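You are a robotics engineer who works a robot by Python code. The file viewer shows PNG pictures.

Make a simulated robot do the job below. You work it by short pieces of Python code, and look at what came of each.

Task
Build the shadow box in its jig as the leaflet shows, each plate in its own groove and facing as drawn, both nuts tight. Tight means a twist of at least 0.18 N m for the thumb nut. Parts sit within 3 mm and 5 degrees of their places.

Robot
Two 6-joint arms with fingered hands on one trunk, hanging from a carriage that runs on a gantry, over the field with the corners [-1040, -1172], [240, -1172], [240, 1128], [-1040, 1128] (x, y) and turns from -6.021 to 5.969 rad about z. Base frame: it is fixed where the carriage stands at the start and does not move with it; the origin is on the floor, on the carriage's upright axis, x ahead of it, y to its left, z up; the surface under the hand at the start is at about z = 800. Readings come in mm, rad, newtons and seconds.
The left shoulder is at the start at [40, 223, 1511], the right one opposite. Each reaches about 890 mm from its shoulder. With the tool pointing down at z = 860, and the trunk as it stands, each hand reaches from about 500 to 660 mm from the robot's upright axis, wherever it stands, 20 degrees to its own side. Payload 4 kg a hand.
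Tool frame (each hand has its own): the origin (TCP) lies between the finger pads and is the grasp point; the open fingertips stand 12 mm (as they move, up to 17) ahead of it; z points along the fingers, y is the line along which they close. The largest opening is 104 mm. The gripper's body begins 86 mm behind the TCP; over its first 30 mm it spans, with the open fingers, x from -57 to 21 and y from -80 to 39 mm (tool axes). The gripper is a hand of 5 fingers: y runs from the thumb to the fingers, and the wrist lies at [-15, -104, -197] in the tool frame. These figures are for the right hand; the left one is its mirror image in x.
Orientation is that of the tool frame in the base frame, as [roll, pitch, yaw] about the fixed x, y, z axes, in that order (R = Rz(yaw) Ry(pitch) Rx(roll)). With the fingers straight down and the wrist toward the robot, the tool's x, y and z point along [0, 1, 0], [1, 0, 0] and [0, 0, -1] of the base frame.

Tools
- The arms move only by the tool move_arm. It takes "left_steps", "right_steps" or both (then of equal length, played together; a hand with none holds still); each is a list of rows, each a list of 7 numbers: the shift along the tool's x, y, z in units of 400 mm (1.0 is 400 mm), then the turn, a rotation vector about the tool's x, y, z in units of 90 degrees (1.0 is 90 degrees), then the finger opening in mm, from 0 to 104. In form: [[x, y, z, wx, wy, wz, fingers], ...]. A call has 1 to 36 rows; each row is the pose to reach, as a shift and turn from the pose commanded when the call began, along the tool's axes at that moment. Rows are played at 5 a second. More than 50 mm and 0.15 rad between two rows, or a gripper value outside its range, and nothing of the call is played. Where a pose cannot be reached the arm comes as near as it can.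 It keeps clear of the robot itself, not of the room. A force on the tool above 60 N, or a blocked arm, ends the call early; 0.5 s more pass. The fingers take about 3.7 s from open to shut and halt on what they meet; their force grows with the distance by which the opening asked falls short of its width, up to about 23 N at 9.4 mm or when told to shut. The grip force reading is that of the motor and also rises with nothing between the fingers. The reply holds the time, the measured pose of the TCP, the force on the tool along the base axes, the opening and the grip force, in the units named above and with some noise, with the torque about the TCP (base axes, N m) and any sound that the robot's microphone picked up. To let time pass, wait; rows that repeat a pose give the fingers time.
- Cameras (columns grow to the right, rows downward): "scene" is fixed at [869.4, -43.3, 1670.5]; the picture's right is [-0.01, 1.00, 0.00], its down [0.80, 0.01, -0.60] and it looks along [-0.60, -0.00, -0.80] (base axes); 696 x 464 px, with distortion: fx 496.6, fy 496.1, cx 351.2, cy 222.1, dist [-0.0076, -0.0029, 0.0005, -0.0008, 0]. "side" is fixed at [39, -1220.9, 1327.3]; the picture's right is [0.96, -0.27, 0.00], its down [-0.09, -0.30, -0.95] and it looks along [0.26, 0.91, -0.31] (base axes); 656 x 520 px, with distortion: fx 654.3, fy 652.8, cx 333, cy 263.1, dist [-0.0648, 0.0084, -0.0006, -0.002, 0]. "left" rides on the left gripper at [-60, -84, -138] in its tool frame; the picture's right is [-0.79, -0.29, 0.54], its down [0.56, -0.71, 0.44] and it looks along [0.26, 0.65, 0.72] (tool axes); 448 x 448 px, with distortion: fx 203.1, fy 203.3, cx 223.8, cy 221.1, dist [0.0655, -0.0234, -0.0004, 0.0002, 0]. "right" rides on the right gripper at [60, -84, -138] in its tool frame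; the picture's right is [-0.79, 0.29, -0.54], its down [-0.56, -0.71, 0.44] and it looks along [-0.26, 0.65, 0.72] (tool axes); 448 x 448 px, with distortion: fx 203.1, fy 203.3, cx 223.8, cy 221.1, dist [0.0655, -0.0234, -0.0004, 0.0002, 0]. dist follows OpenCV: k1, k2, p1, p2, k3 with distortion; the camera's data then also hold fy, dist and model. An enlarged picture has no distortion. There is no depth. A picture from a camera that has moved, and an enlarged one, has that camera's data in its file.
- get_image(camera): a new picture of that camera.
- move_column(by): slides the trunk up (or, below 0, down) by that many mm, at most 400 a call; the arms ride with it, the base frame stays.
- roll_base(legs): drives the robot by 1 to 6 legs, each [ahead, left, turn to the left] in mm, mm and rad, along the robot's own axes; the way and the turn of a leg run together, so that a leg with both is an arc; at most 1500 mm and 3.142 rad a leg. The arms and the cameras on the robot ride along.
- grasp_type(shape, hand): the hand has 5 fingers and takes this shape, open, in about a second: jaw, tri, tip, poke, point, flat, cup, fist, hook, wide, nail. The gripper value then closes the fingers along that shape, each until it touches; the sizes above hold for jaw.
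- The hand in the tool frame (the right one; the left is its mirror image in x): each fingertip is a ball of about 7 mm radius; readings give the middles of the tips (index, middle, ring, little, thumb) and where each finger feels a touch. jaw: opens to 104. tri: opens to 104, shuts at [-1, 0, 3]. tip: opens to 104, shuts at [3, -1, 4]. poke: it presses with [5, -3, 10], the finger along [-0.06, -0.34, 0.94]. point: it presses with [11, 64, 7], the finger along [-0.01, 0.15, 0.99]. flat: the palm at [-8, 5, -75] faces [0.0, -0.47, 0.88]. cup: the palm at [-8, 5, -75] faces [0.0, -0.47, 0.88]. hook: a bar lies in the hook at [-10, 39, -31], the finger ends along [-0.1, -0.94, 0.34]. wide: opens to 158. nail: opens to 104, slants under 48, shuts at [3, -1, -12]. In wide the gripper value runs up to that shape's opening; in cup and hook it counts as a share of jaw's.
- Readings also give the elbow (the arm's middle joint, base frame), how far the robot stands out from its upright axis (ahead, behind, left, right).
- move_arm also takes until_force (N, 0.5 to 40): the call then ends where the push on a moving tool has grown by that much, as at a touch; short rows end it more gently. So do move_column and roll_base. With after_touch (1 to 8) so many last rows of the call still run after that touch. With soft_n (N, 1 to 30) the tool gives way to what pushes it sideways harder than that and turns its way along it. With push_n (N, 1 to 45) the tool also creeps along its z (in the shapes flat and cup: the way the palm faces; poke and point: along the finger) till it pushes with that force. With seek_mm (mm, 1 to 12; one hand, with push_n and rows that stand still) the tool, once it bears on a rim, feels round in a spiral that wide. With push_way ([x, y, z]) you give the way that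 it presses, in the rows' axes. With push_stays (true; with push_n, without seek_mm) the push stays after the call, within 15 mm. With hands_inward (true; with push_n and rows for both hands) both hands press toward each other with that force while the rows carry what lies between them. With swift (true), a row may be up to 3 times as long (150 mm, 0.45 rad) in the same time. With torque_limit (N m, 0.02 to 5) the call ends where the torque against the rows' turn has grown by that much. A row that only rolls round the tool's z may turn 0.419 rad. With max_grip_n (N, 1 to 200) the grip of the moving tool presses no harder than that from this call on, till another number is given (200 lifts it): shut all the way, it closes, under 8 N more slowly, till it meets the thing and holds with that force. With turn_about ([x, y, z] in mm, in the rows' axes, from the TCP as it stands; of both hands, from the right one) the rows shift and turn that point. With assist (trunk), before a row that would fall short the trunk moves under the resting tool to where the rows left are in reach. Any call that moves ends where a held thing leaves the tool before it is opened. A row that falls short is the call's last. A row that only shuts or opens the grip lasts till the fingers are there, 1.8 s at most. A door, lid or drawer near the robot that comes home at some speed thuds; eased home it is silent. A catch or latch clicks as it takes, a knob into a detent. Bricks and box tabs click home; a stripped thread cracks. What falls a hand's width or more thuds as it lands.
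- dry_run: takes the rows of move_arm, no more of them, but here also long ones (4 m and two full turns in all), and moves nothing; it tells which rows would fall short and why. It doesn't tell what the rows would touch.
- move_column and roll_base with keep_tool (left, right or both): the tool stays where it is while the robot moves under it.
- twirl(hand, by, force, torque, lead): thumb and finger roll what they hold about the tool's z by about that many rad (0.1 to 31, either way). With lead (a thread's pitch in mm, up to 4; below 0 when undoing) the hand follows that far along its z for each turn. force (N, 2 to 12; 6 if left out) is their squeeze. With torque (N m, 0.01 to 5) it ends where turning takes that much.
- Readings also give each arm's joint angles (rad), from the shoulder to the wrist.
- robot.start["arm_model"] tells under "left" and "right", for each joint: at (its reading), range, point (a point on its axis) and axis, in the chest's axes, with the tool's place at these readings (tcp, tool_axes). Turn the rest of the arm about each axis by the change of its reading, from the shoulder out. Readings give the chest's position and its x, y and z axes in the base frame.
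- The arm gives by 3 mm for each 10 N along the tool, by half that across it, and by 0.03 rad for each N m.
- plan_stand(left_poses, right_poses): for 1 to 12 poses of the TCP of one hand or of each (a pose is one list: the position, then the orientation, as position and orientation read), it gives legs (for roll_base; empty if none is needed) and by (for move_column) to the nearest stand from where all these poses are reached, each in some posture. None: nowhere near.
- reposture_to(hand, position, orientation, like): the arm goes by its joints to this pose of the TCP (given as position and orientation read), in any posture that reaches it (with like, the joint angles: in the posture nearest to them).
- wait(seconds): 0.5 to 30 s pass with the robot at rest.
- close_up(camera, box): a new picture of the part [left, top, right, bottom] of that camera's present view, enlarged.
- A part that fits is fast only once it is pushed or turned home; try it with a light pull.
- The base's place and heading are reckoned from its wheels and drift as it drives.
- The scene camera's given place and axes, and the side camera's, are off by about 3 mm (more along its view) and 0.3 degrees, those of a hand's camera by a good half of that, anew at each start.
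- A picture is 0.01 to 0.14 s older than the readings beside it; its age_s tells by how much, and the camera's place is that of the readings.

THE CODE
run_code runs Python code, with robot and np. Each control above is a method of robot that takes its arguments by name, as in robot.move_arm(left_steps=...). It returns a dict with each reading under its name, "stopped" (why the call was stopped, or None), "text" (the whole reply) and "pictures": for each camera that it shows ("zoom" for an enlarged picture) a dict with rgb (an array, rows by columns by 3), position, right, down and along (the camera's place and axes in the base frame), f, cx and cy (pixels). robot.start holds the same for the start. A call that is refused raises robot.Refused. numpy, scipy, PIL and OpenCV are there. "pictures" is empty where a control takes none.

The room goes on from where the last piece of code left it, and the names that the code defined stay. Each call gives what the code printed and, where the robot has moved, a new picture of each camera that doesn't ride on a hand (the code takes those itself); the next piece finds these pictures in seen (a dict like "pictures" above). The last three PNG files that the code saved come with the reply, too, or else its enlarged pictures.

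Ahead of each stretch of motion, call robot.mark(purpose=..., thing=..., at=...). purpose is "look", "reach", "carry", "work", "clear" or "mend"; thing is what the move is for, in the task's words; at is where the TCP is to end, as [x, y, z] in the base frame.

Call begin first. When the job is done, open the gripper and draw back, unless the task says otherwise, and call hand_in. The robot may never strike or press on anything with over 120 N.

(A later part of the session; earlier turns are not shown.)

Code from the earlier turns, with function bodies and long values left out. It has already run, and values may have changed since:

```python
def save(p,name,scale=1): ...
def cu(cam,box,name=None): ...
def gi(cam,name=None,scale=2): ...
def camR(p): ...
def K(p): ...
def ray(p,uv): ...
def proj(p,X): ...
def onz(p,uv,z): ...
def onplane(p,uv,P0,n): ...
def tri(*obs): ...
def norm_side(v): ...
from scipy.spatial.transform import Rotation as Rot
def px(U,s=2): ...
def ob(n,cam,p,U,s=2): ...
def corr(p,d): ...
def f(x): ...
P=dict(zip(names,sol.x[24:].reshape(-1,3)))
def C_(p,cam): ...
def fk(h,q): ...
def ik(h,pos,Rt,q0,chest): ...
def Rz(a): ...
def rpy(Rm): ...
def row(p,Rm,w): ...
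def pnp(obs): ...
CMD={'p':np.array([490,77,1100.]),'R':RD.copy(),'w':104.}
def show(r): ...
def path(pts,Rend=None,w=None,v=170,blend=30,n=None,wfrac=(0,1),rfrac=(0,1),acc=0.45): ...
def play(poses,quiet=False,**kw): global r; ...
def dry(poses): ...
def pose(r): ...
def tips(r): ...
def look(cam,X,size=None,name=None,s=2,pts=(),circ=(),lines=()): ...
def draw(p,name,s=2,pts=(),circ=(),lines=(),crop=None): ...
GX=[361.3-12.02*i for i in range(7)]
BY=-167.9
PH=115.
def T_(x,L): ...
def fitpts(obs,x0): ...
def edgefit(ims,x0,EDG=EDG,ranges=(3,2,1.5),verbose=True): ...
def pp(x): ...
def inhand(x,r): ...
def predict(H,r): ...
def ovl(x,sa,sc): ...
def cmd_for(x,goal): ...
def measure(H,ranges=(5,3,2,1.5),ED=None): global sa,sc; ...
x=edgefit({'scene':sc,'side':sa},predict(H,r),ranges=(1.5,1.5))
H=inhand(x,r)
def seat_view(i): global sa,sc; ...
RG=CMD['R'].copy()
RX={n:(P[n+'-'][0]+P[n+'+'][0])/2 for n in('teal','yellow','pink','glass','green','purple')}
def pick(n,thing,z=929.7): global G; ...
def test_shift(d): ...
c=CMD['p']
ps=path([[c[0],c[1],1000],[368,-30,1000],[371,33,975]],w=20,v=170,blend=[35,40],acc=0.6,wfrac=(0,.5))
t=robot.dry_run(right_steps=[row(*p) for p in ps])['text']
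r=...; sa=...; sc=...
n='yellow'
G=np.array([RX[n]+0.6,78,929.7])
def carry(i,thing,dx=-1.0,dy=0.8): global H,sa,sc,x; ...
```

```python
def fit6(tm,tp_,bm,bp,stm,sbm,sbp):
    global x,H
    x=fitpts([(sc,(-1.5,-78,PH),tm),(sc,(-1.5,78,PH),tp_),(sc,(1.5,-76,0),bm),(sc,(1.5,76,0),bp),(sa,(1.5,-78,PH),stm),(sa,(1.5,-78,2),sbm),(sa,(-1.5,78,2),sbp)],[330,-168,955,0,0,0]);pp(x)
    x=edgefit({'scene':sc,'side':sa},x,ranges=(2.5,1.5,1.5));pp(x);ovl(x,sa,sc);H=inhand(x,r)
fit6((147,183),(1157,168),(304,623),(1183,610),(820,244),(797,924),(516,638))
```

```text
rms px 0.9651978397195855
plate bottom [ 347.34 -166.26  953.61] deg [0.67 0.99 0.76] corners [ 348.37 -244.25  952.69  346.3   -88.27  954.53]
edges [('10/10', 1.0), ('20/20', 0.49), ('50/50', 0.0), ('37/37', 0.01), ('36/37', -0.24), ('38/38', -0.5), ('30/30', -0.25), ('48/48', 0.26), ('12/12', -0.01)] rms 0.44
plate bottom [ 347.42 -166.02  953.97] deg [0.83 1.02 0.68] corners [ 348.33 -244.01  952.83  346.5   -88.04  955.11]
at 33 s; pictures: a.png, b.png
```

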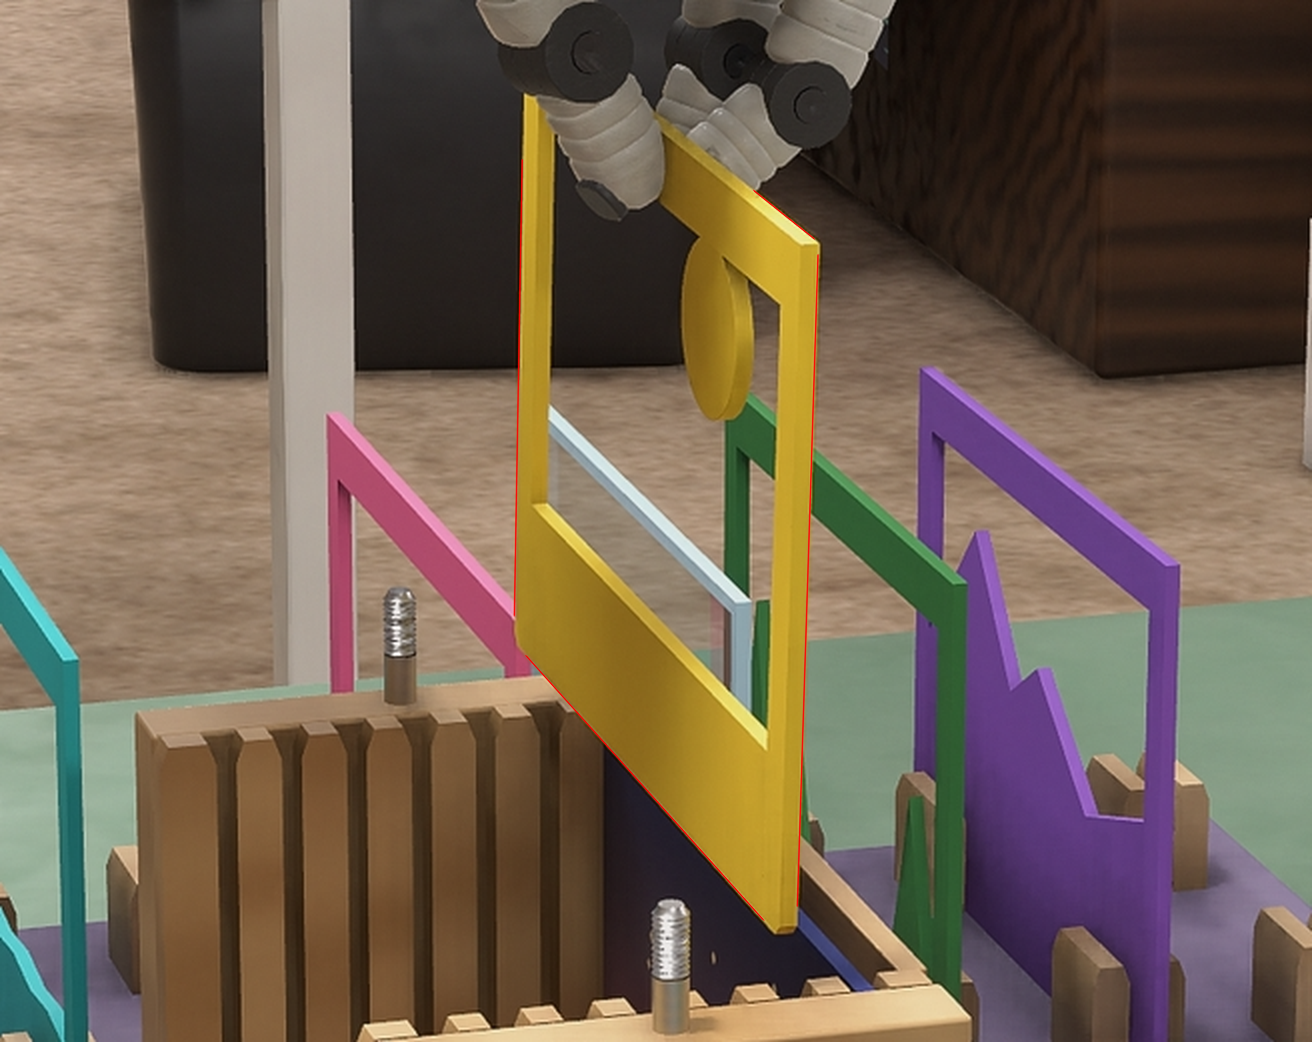

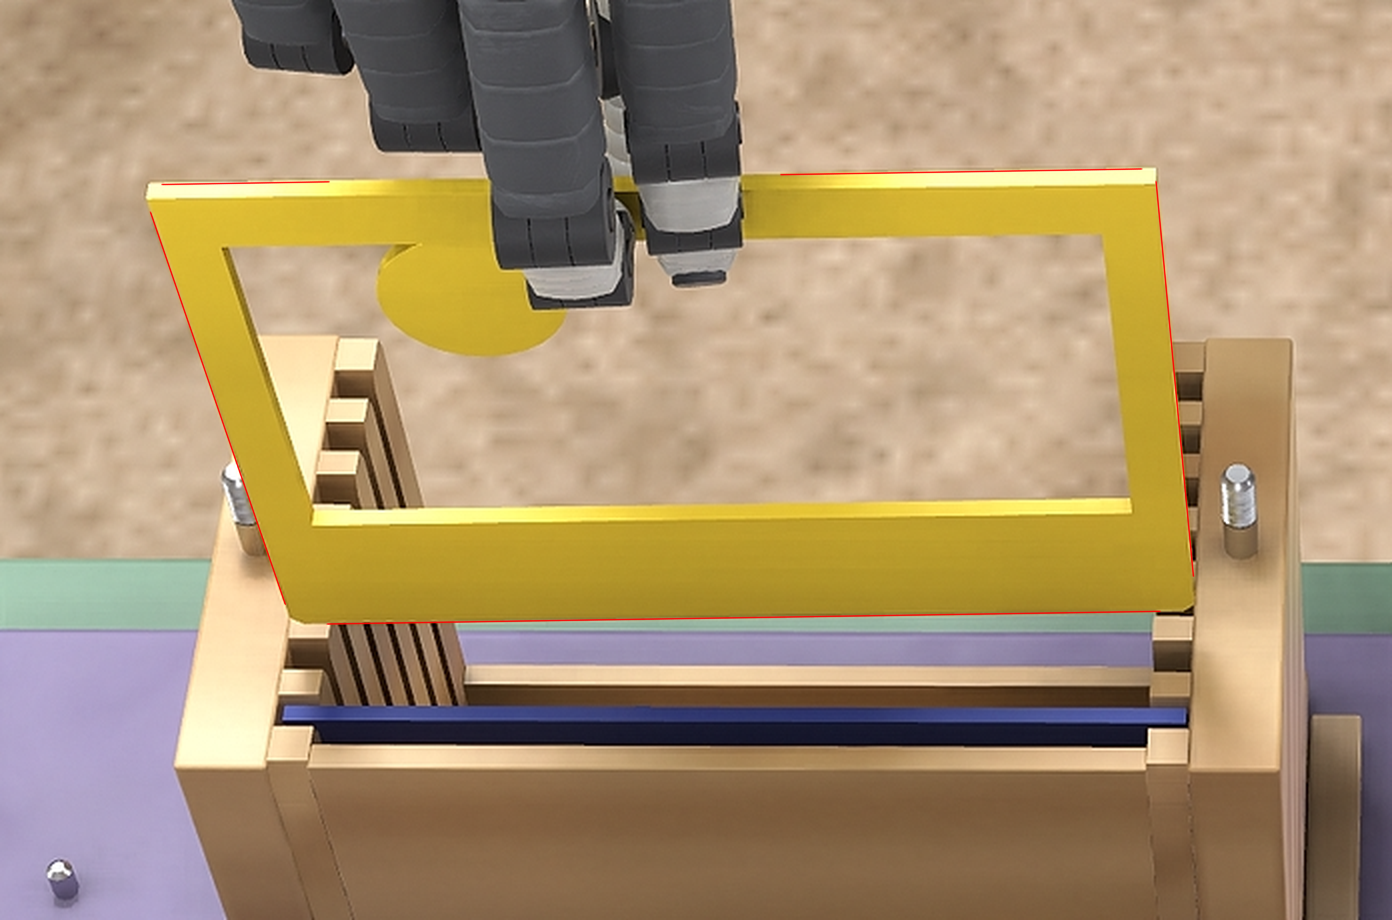

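```python
def insert(i,thing,zend=956.5):
    p1,R1_=cmd_for(x,[GX[i],BY,947.5])
    robot.mark(purpose='carry',thing=thing,at=[p1[0],p1[1],zend])
    ps=path([p1],Rend=R1_,n=2,acc=0)+[(p1+[0,0,-d],R1_,0) for d in (3,6,10,15,20)]
    play(ps,until_force=4,quiet=True);print(r['right_position'],r['right_force'],r.get('right_touch'))
    if not r['stopped'] and r['right_force'][2]<2:
        play(path([[p1[0],p1[1],zend]],v=70))
    seat_view(i)
insert(1,'yellow moon plate')
```

```text
[349.7, -167.8, 1040.4] [0.5, 0.1, -0.6] [[6.3, 2.4, 3.5], [-10.1, 1.5, 3.1], None, None, [-0.2, -1.1, 4.0]]
clock: 37.2
right_position: [348.1, -167.6, 956.7]
right_orientation: [3.032, 0.027, 1.629]
right_force: [-0.5, -0.3, 0.2]
right_moment: [0.03, -0.02, 0.04]
right_width: 0.0
right_grip_force: 12.3
right_fingertips: [[6.1, 6.1, 4.1], [-10.1, 5.7, 4.6], [-27.8, -3.5, -66.3], [-42.7, -7.5, -70.1], [0.5, -7.4, 2.9]]
right_touch: [[6.1, 2.7, 4.2], [-10.2, 0.6, 3.5], -, -, [0.5, -1.5, 3.8]]
right_joint angles: [0.052, 0.52, 0.0, 1.365, 0.661, -0.698, -0.241]
right joints allow a turn about the tool's z of: [2.618, -1.222]
chest position: [-155.1, 316.9, 1511.4]
stopped: None
at 37 s; pictures: scene, side, a.png, b.png
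```

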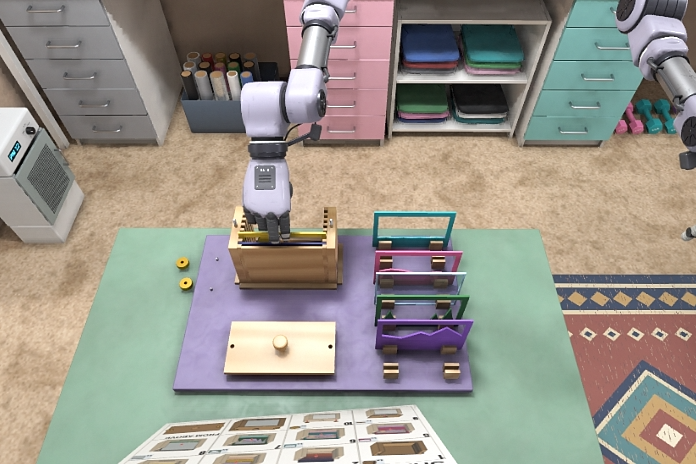

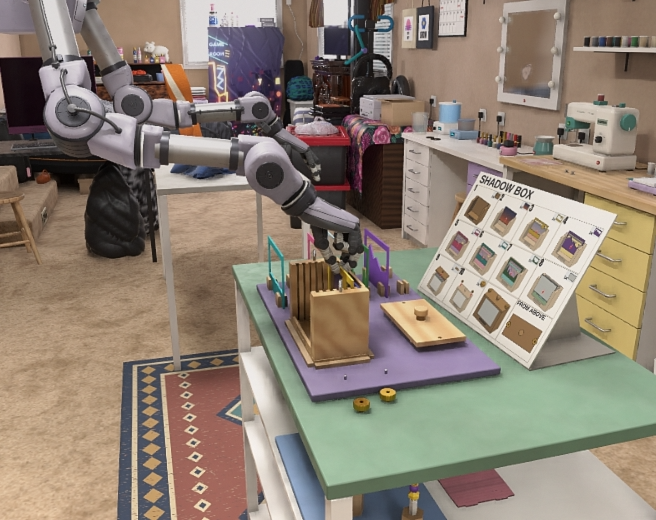

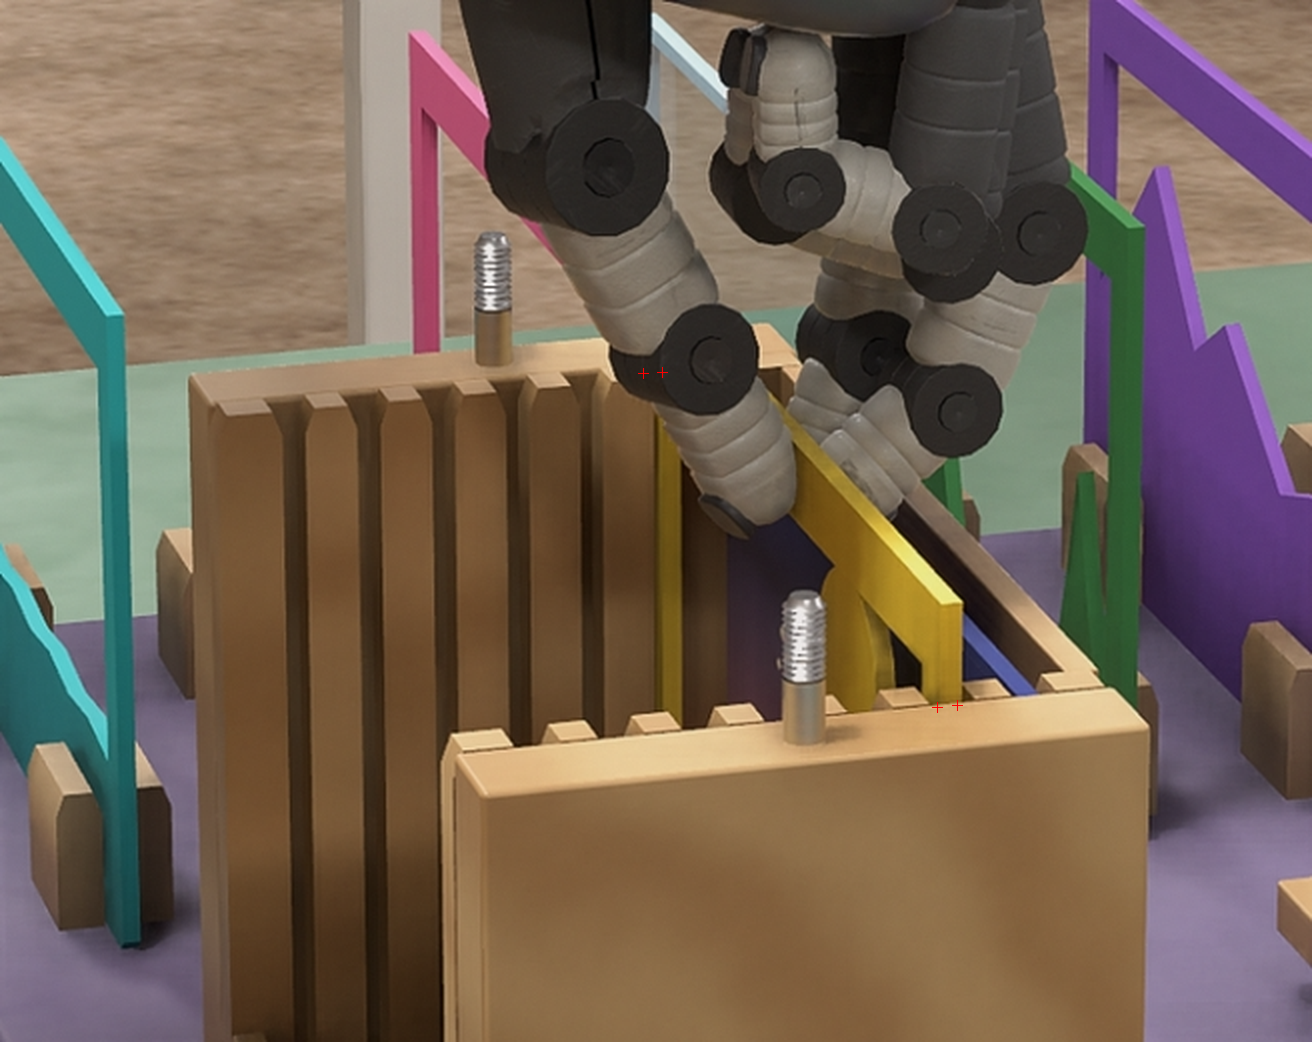

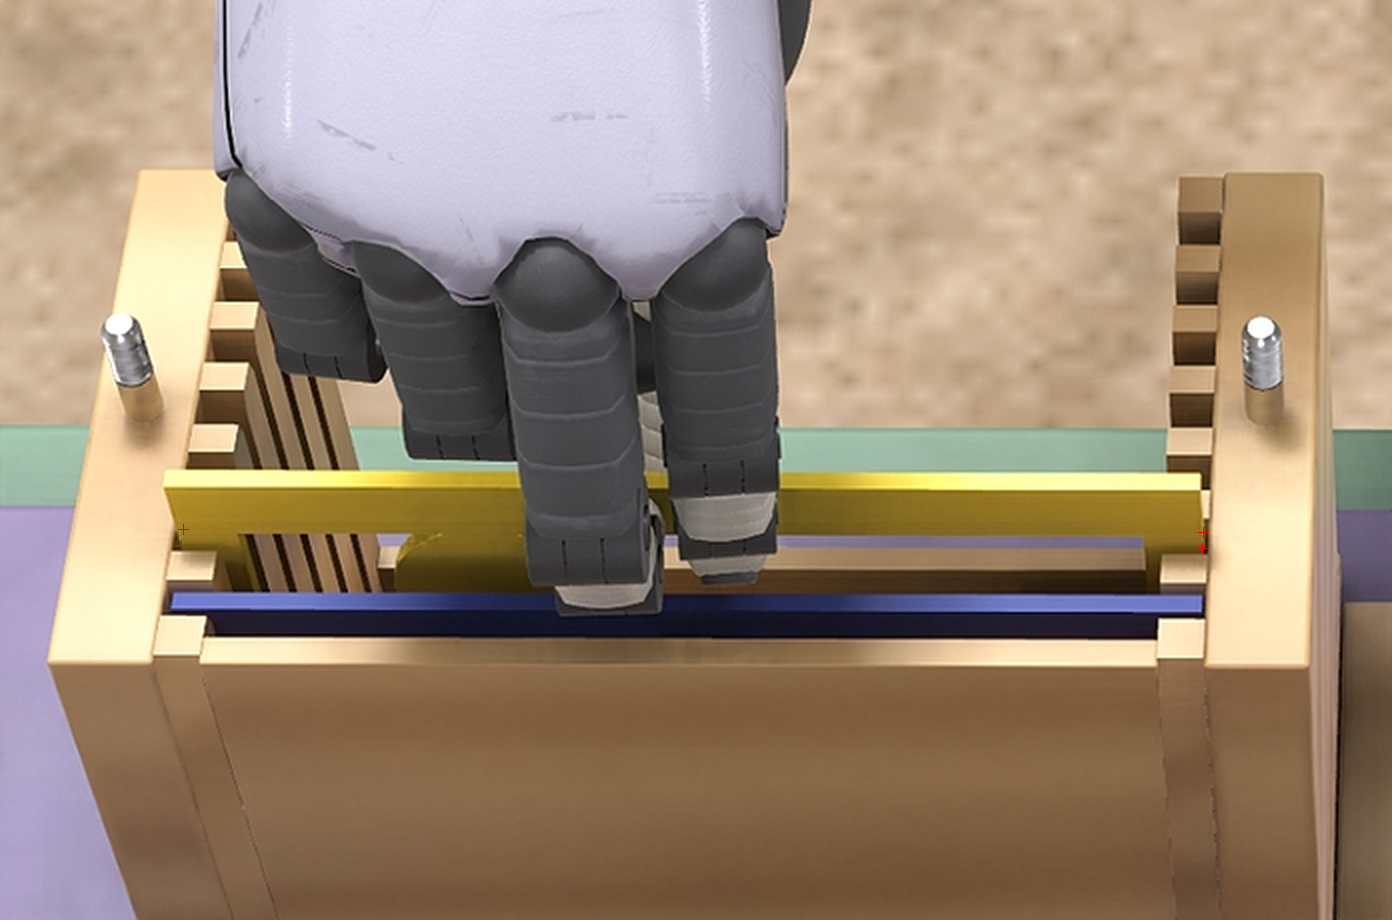

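```python
RG=Rot.from_euler('xyz',[3.035,0.012,1.632]).as_matrix()
def release(thing):
    robot.mark(purpose='clear',thing=thing,at=CMD['p'].tolist())
    play([(CMD['p'],CMD['R'],12)],quiet=True);print('released',r['right_width'],r.get('right_touch'),[l for l in r['text'].split('\n') if 'sound' in l or 'heard' in l])
def pick(n,thing,z=929.7,prev=None):
    global G
    G=np.array([RX[n]-0.4,78,z]);c=CMD['p']
    robot.mark(purpose='reach',thing=thing,at=G.tolist())
    ps=path([[c[0],c[1],1000],[G[0],G[1],1000],G],Rend=RG,w=19,v=170,blend=[35,42],wfrac=(0,.4),acc=0.6)+[(G,RG,0)]
    t=robot.dry_run(right_steps=[row(*p) for p in ps])['text']
    if not t.startswith('every row'): print(t);return
    play(ps,max_grip_n=12)
    look('side',[G[0],78,900],name='a.png',s=1,pts=[P[n+'+'],P[n+'-']]);look('scene',[G[0],78,900],s=1,name='b.png',pts=[P[n+'+'],P[n+'-']])
    look('scene',[335,-168,940],name='c.png',s=1,pts=[(GX[prev],BY+t*78,942.3) for t in(-1,1)])
release('yellow moon plate')
pick('purple','purple mountain plate',prev=1)
```

```text
released 10.3 None []
clock: 43.6
right_position: [504.4, 77.7, 930.0]
right_orientation: [3.031, 0.017, 1.637]
right_force: [0.7, 0.0, -0.6]
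right_moment: [-0.01, 0.02, 0.03]
right_width: 0.3
right_grip_force: 12.5
right_fingertips: [[5.9, 4.7, 3.7], [-9.7, 5.5, 3.3], [-25.9, -7.0, -60.3], [-42.8, -10.1, -66.5], [0.2, -8.0, 2.0]]
right_touch: [[6.3, -0.1, 4.3], [-9.9, 0.2, 2.2], -, -, [-0.4, -3.2, 2.9]]
right_joint angles: [0.562, -0.044, 0.0, 0.709, -0.021, -0.515, -0.047]
right joints allow a turn about the tool's z of: [0.873, -0.524]
chest position: [-155.1, 316.9, 1511.4]
stopped: None
at 44 s; pictures: scene, side, a.png, b.png, c.png
```

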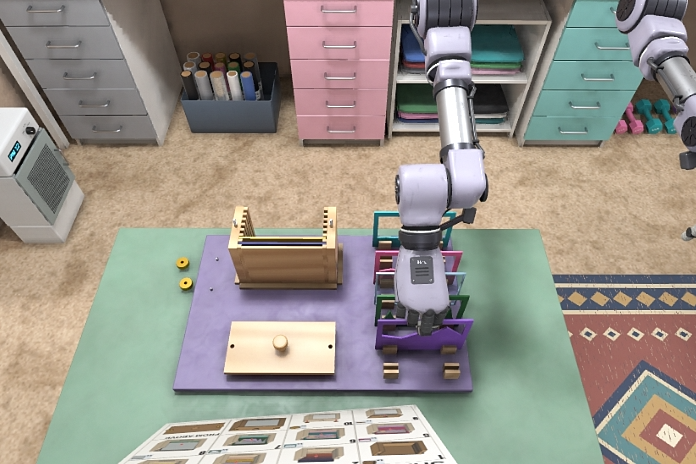

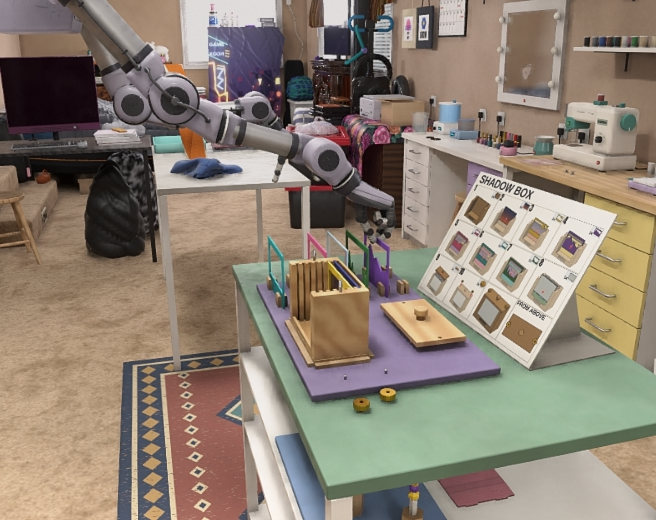

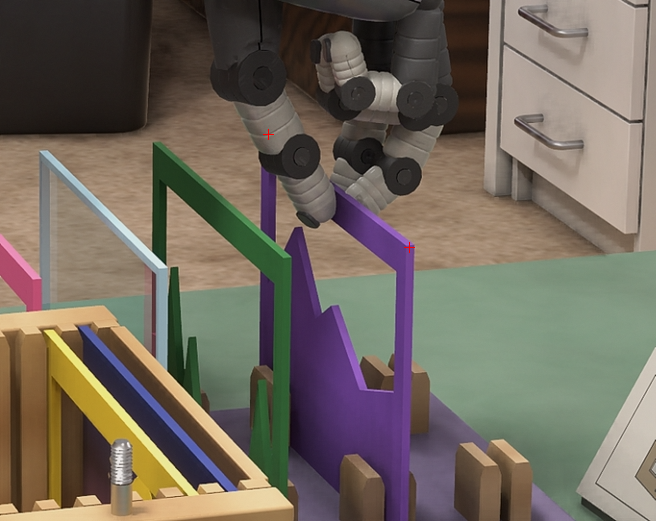

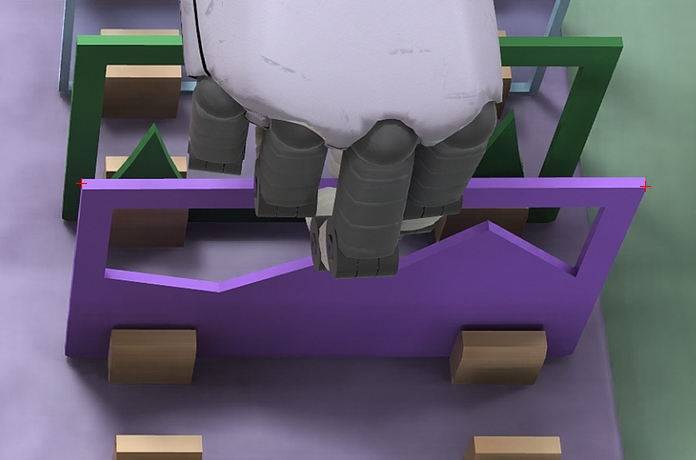

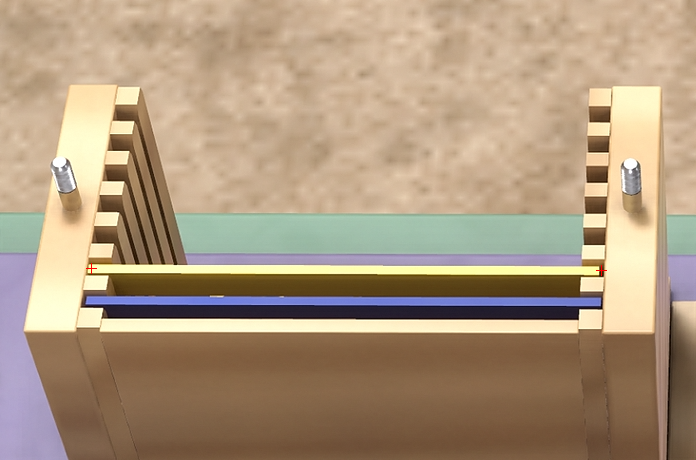

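```python
carry(2,'purple mountain plate',dx=-0.3,dy=0.4)
```

```text
clock: 47.5
right_position: [338.0, -166.8, 1066.7]
right_orientation: [3.031, 0.017, 1.637]
right_force: [0.0, -0.9, 0.3]
right_moment: [-0.01, 0.0, 0.03]
right_width: 0.2
right_grip_force: 12.1
right_fingertips: [[5.9, 4.7, 3.7], [-9.7, 5.5, 3.3], [-27.2, -3.0, -66.4], [-42.9, -6.8, -71.0], [0.2, -8.0, 2.0]]
right_touch: [[6.4, -0.7, 3.0], [-10.3, 0.1, 2.8], -, -, [-1.3, -3.0, 2.6]]
right_joint angles: [-0.072, 0.742, 0.0, 1.733, 0.684, -0.866, 0.058]
right joints allow a turn about the tool's z of: [2.618, -2.094]
chest position: [-155.1, 317.0, 1511.4]
stopped: None
at 47 s; pictures: scene, side, a.png, b.png
```

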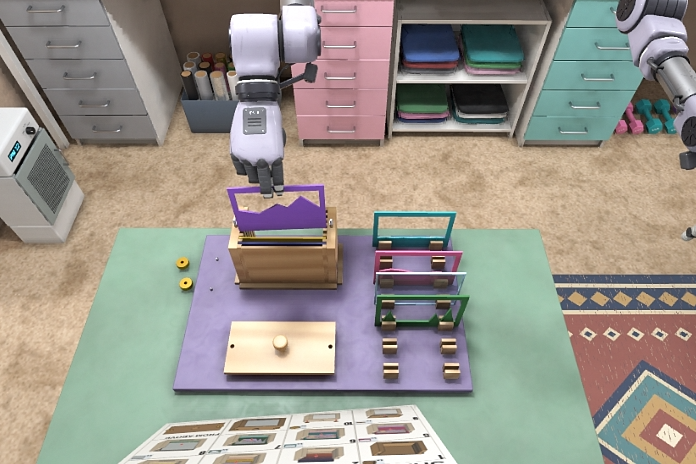

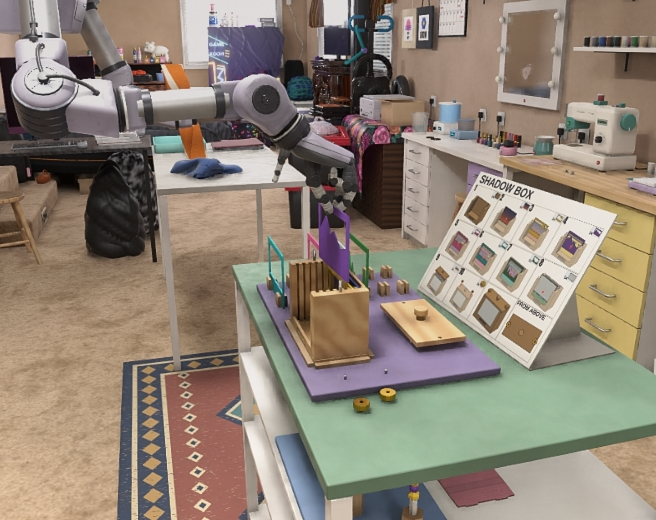

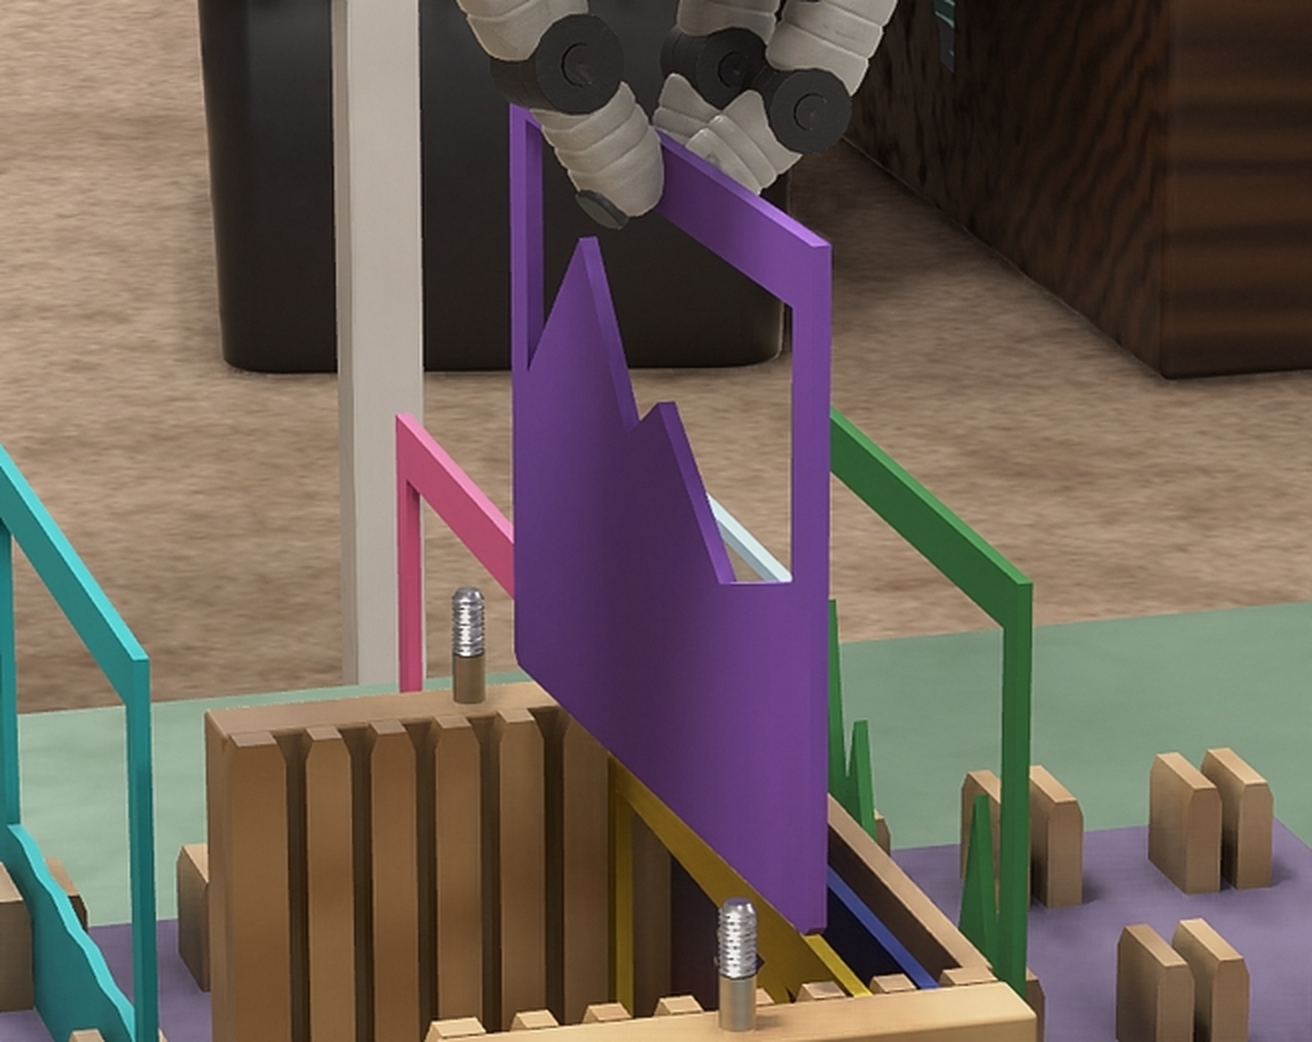

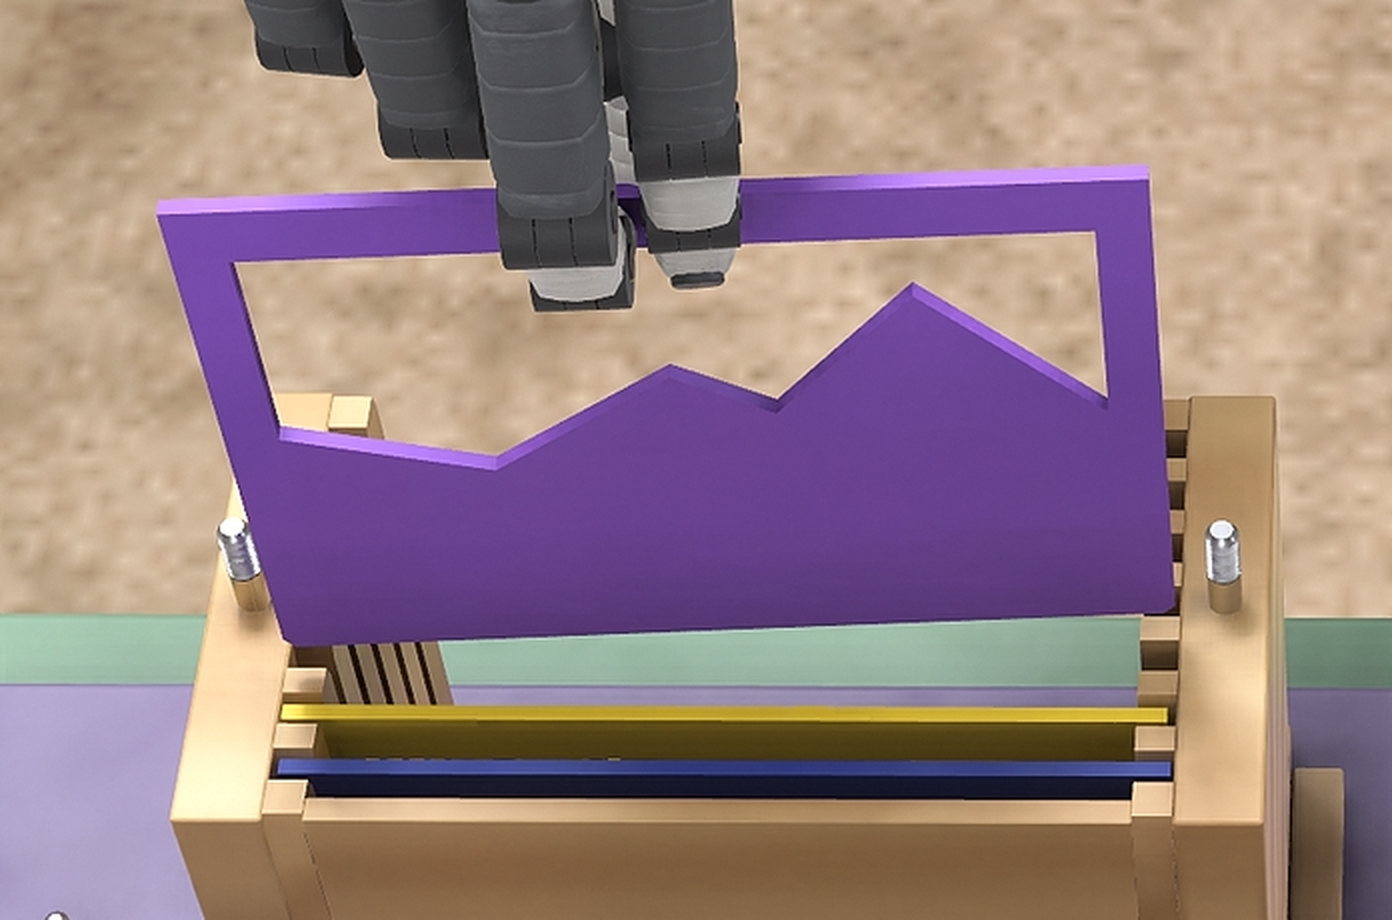

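```python
def fit6(tm,tp_,bm,bp,stm,sbm,sbp):
    global x,H
    xa=fitpts([(sc,(-1.5,-78,PH),tm),(sc,(-1.5,78,PH),tp_),(sc,(1.5,-76,0),bm),(sc,(1.5,76,0),bp),(sa,(1.5,-78,PH),stm),(sa,(1.5,-78,2),sbm),(sa,(-1.5,78,2),sbp)],[330,-168,955,0,0,0]);pp(xa)
    x=edgefit({'scene':sc,'side':sa},xa,ranges=(2.5,1.5,1.5));pp(x);ovl(x,sa,sc);H=inhand(x,r)
    return np.abs(x[:3]-xa[:3]).max()<0.8 and np.abs(x[3:]-xa[3:]).max()<0.008
if fit6((158,200),(1149,164),(296,645),(1163,612),(831,244),(826,925),(515,656)):
    insert(2,'purple mountain plate')
```

```text
rms px 0.6445174703692692
plate bottom [ 337.46 -167.45  952.75] deg [-0.32 -0.01  3.2 ] corners [ 341.81 -245.33  953.18  333.11  -89.58  952.31]
edges [('10/10', 0.63), ('20/20', 0.35), ('50/50', 0.21), ('37/37', -0.02), ('37/37', -0.25), ('37/38', -0.46), ('30/30', -0.28), ('38/48', 0.28), ('12/12', 0.33)] rms 0.41
plate bottom [ 337.63 -167.19  953.07] deg [-0.14 -0.03  3.14] corners [ 341.9  -245.07  953.26  333.36  -89.31  952.88]
[336.8, -167.7, 1042.8] [-0.6, 0.5, 0.0] [[5.6, 0.1, 3.4], [-9.9, -0.5, 2.8], None, None, [-0.6, -2.3, 3.5]]
clock: 51.5
right_position: [339.3, -168.3, 956.2]
right_orientation: [3.03, 0.015, 1.579]
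right_force: [-0.2, 1.6, 0.2]
right_moment: [0.01, -0.01, 0.02]
right_width: 0.2
right_grip_force: 11.6
right_fingertips: [[5.9, 4.7, 3.7], [-9.7, 5.5, 3.3], [-27.2, -3.0, -66.4], [-42.9, -6.8, -71.0], [0.2, -8.0, 2.0]]
right_touch: [[5.9, 0.7, 3.1], [-10.4, -0.5, 2.9], -, -, [0.2, -3.0, 2.5]]
right_joint angles: [0.009, 0.529, 0.0, 1.407, 0.616, -0.684, -0.14]
right joints allow a turn about the tool's z of: [2.618, -1.222]
chest position: [-155.1, 317.0, 1511.4]
stopped: None
at 51 s; pictures: scene, side, a.png, b.png
```

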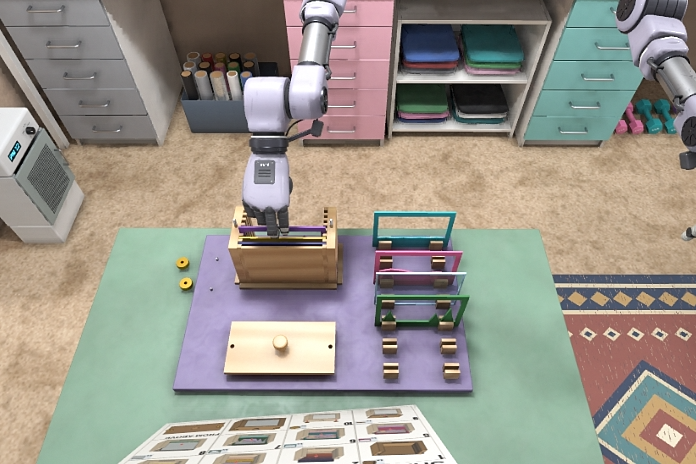

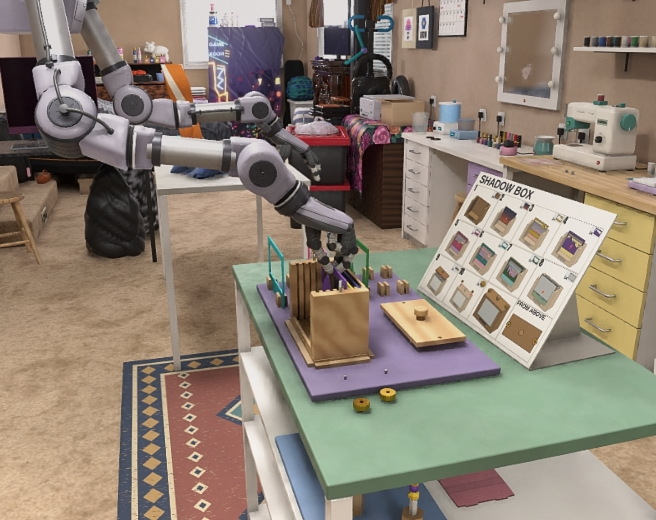

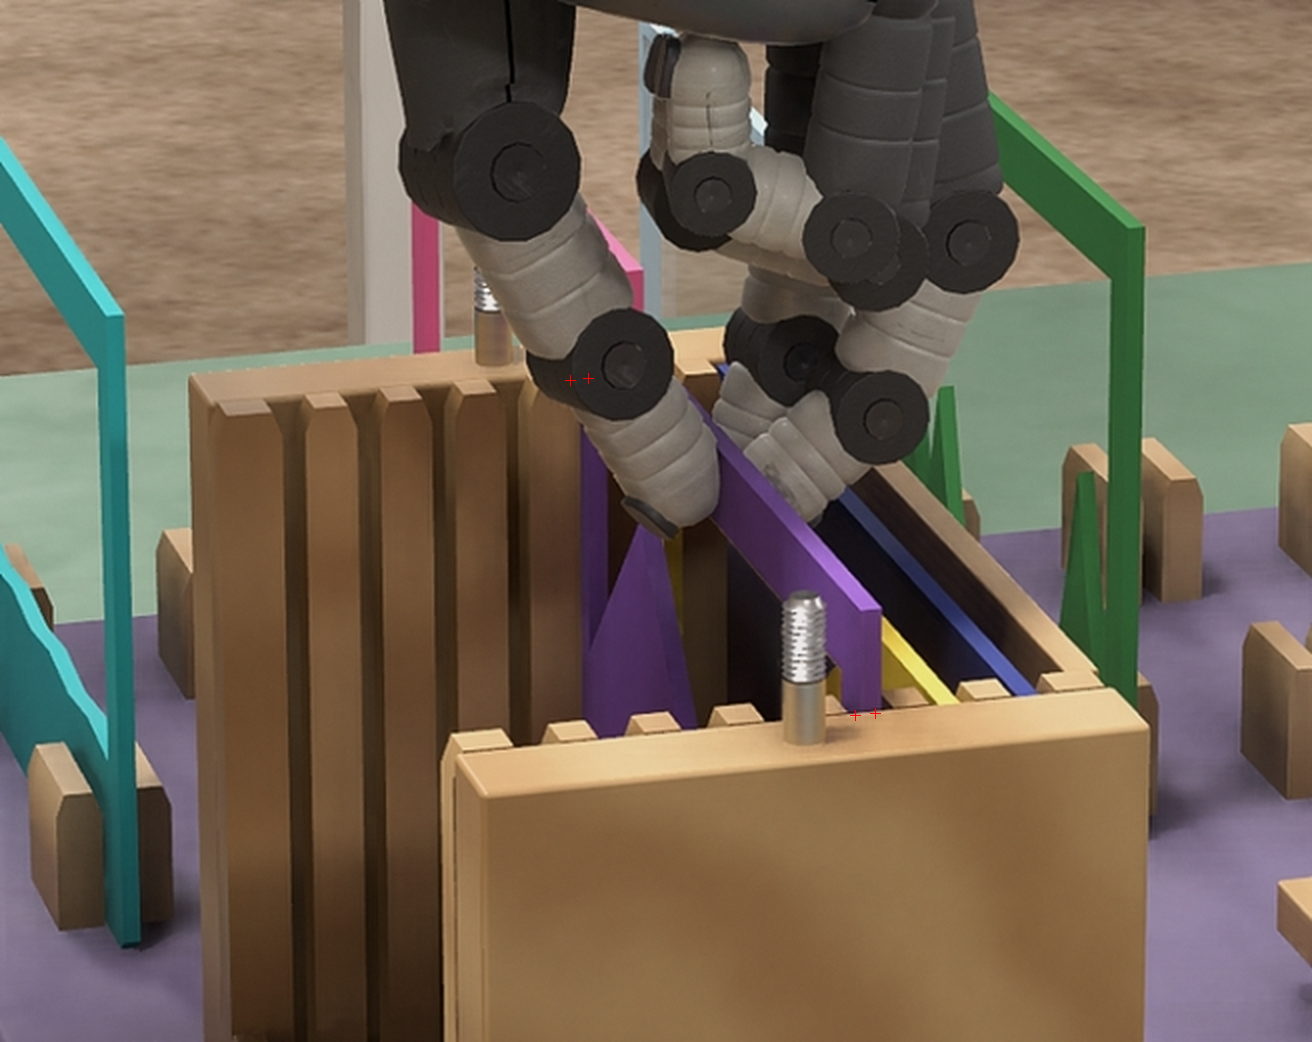

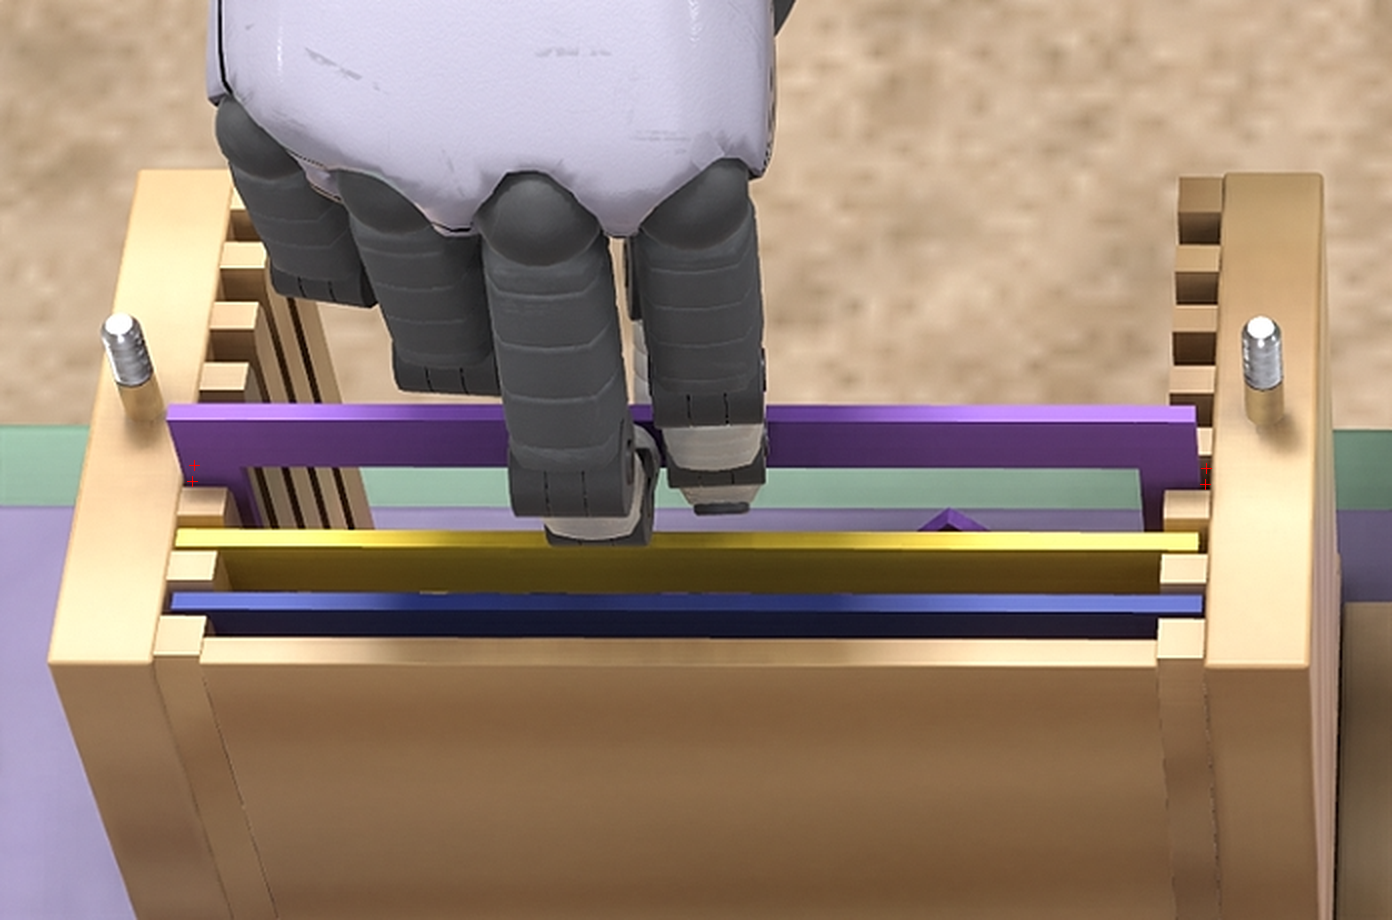

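```python
RG=Rot.from_euler('xyz',[3.035,0.012,1.61]).as_matrix()
BY=-167.7
release('purple mountain plate')
pick('pink','pink hill plate',prev=2)
```

```text
released 11.9 None []
clock: 57.7
right_position: [371.4, 77.7, 929.6]
right_orientation: [3.031, 0.012, 1.613]
right_force: [-0.5, -0.3, -0.9]
right_moment: [-0.01, -0.02, 0.01]
right_width: 0.0
right_grip_force: 11.9
right_fingertips: [[6.3, 5.3, 4.4], [-9.8, 4.5, 3.0], [-26.3, -6.9, -61.6], [-41.3, -8.8, -66.9], [-0.3, -7.7, 2.4]]
right_touch: [[6.9, -0.5, 4.1], [-10.7, 0.1, 2.0], -, -, [-0.8, -2.5, 2.4]]
right_joint angles: [0.073, -0.068, 0.0, 1.415, -0.049, -0.735, -0.044]
right joints allow a turn about the tool's z of: [0.698, -2.094]
chest position: [-155.1, 316.9, 1511.4]
stopped: None
at 58 s; pictures: scene, side, a.png, b.png, c.png
```

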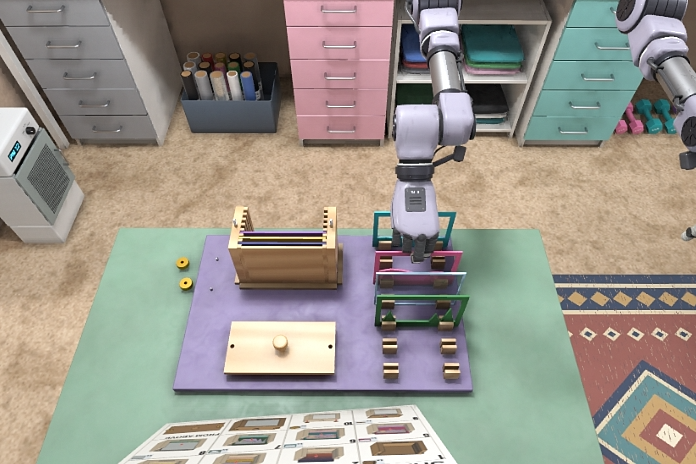

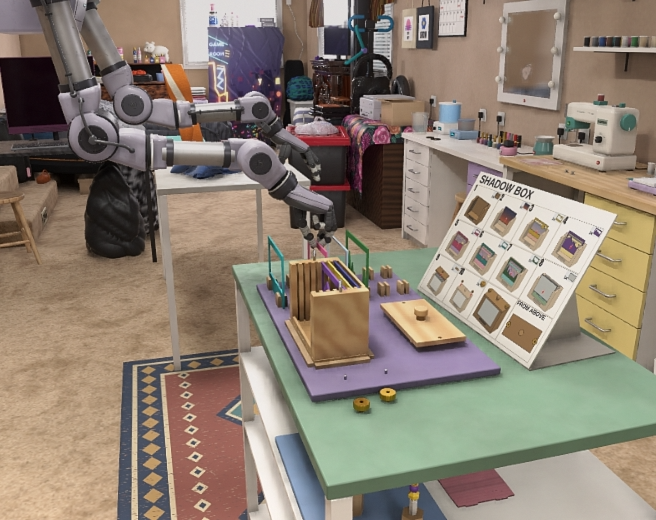

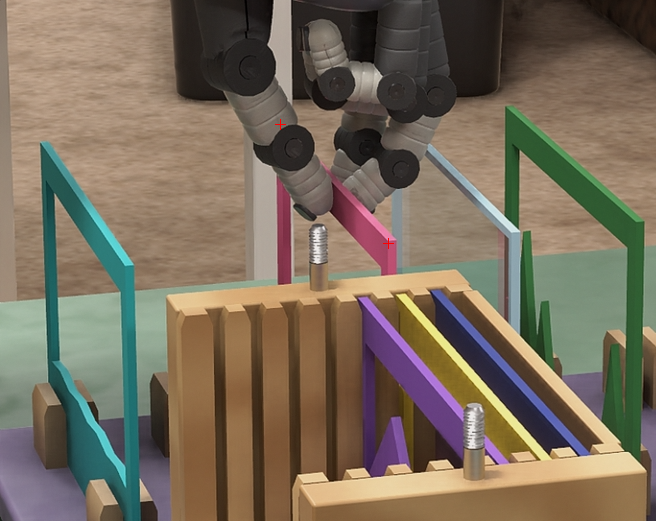

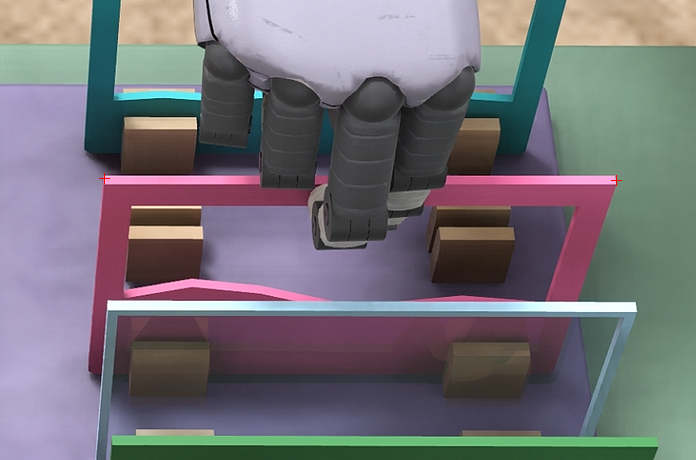

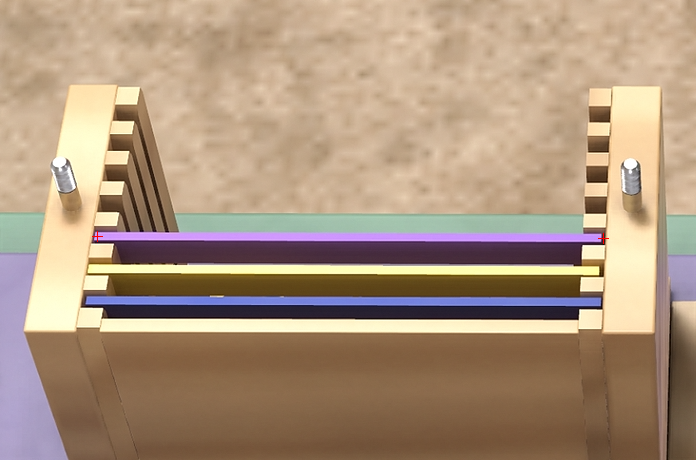

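```python
carry(3,'pink hill plate',dx=-0.3,dy=0.3)
```

```text
clock: 61.4
right_position: [325.2, -167.5, 1067.9]
right_orientation: [3.035, 0.013, 1.611]
right_force: [0.0, 0.3, 0.0]
right_moment: [0.02, -0.01, -0.03]
right_width: 0.0
right_grip_force: 11.6
right_fingertips: [[6.3, 5.3, 4.4], [-9.8, 4.5, 3.0], [-27.2, -5.1, -65.4], [-43.4, -8.3, -70.0], [-0.3, -7.7, 2.4]]
right_touch: [[5.9, -1.0, 4.4], [-9.6, -0.7, 3.3], -, -, [0.1, -3.7, 3.0]]
right_joint angles: [-0.127, 0.771, 0.0, 1.773, 0.66, -0.845, 0.134]
right joints allow a turn about the tool's z of: [2.443, -1.92]
chest position: [-155.1, 316.9, 1511.4]
stopped: None
at 61 s; pictures: scene, side, a.png, b.png
```

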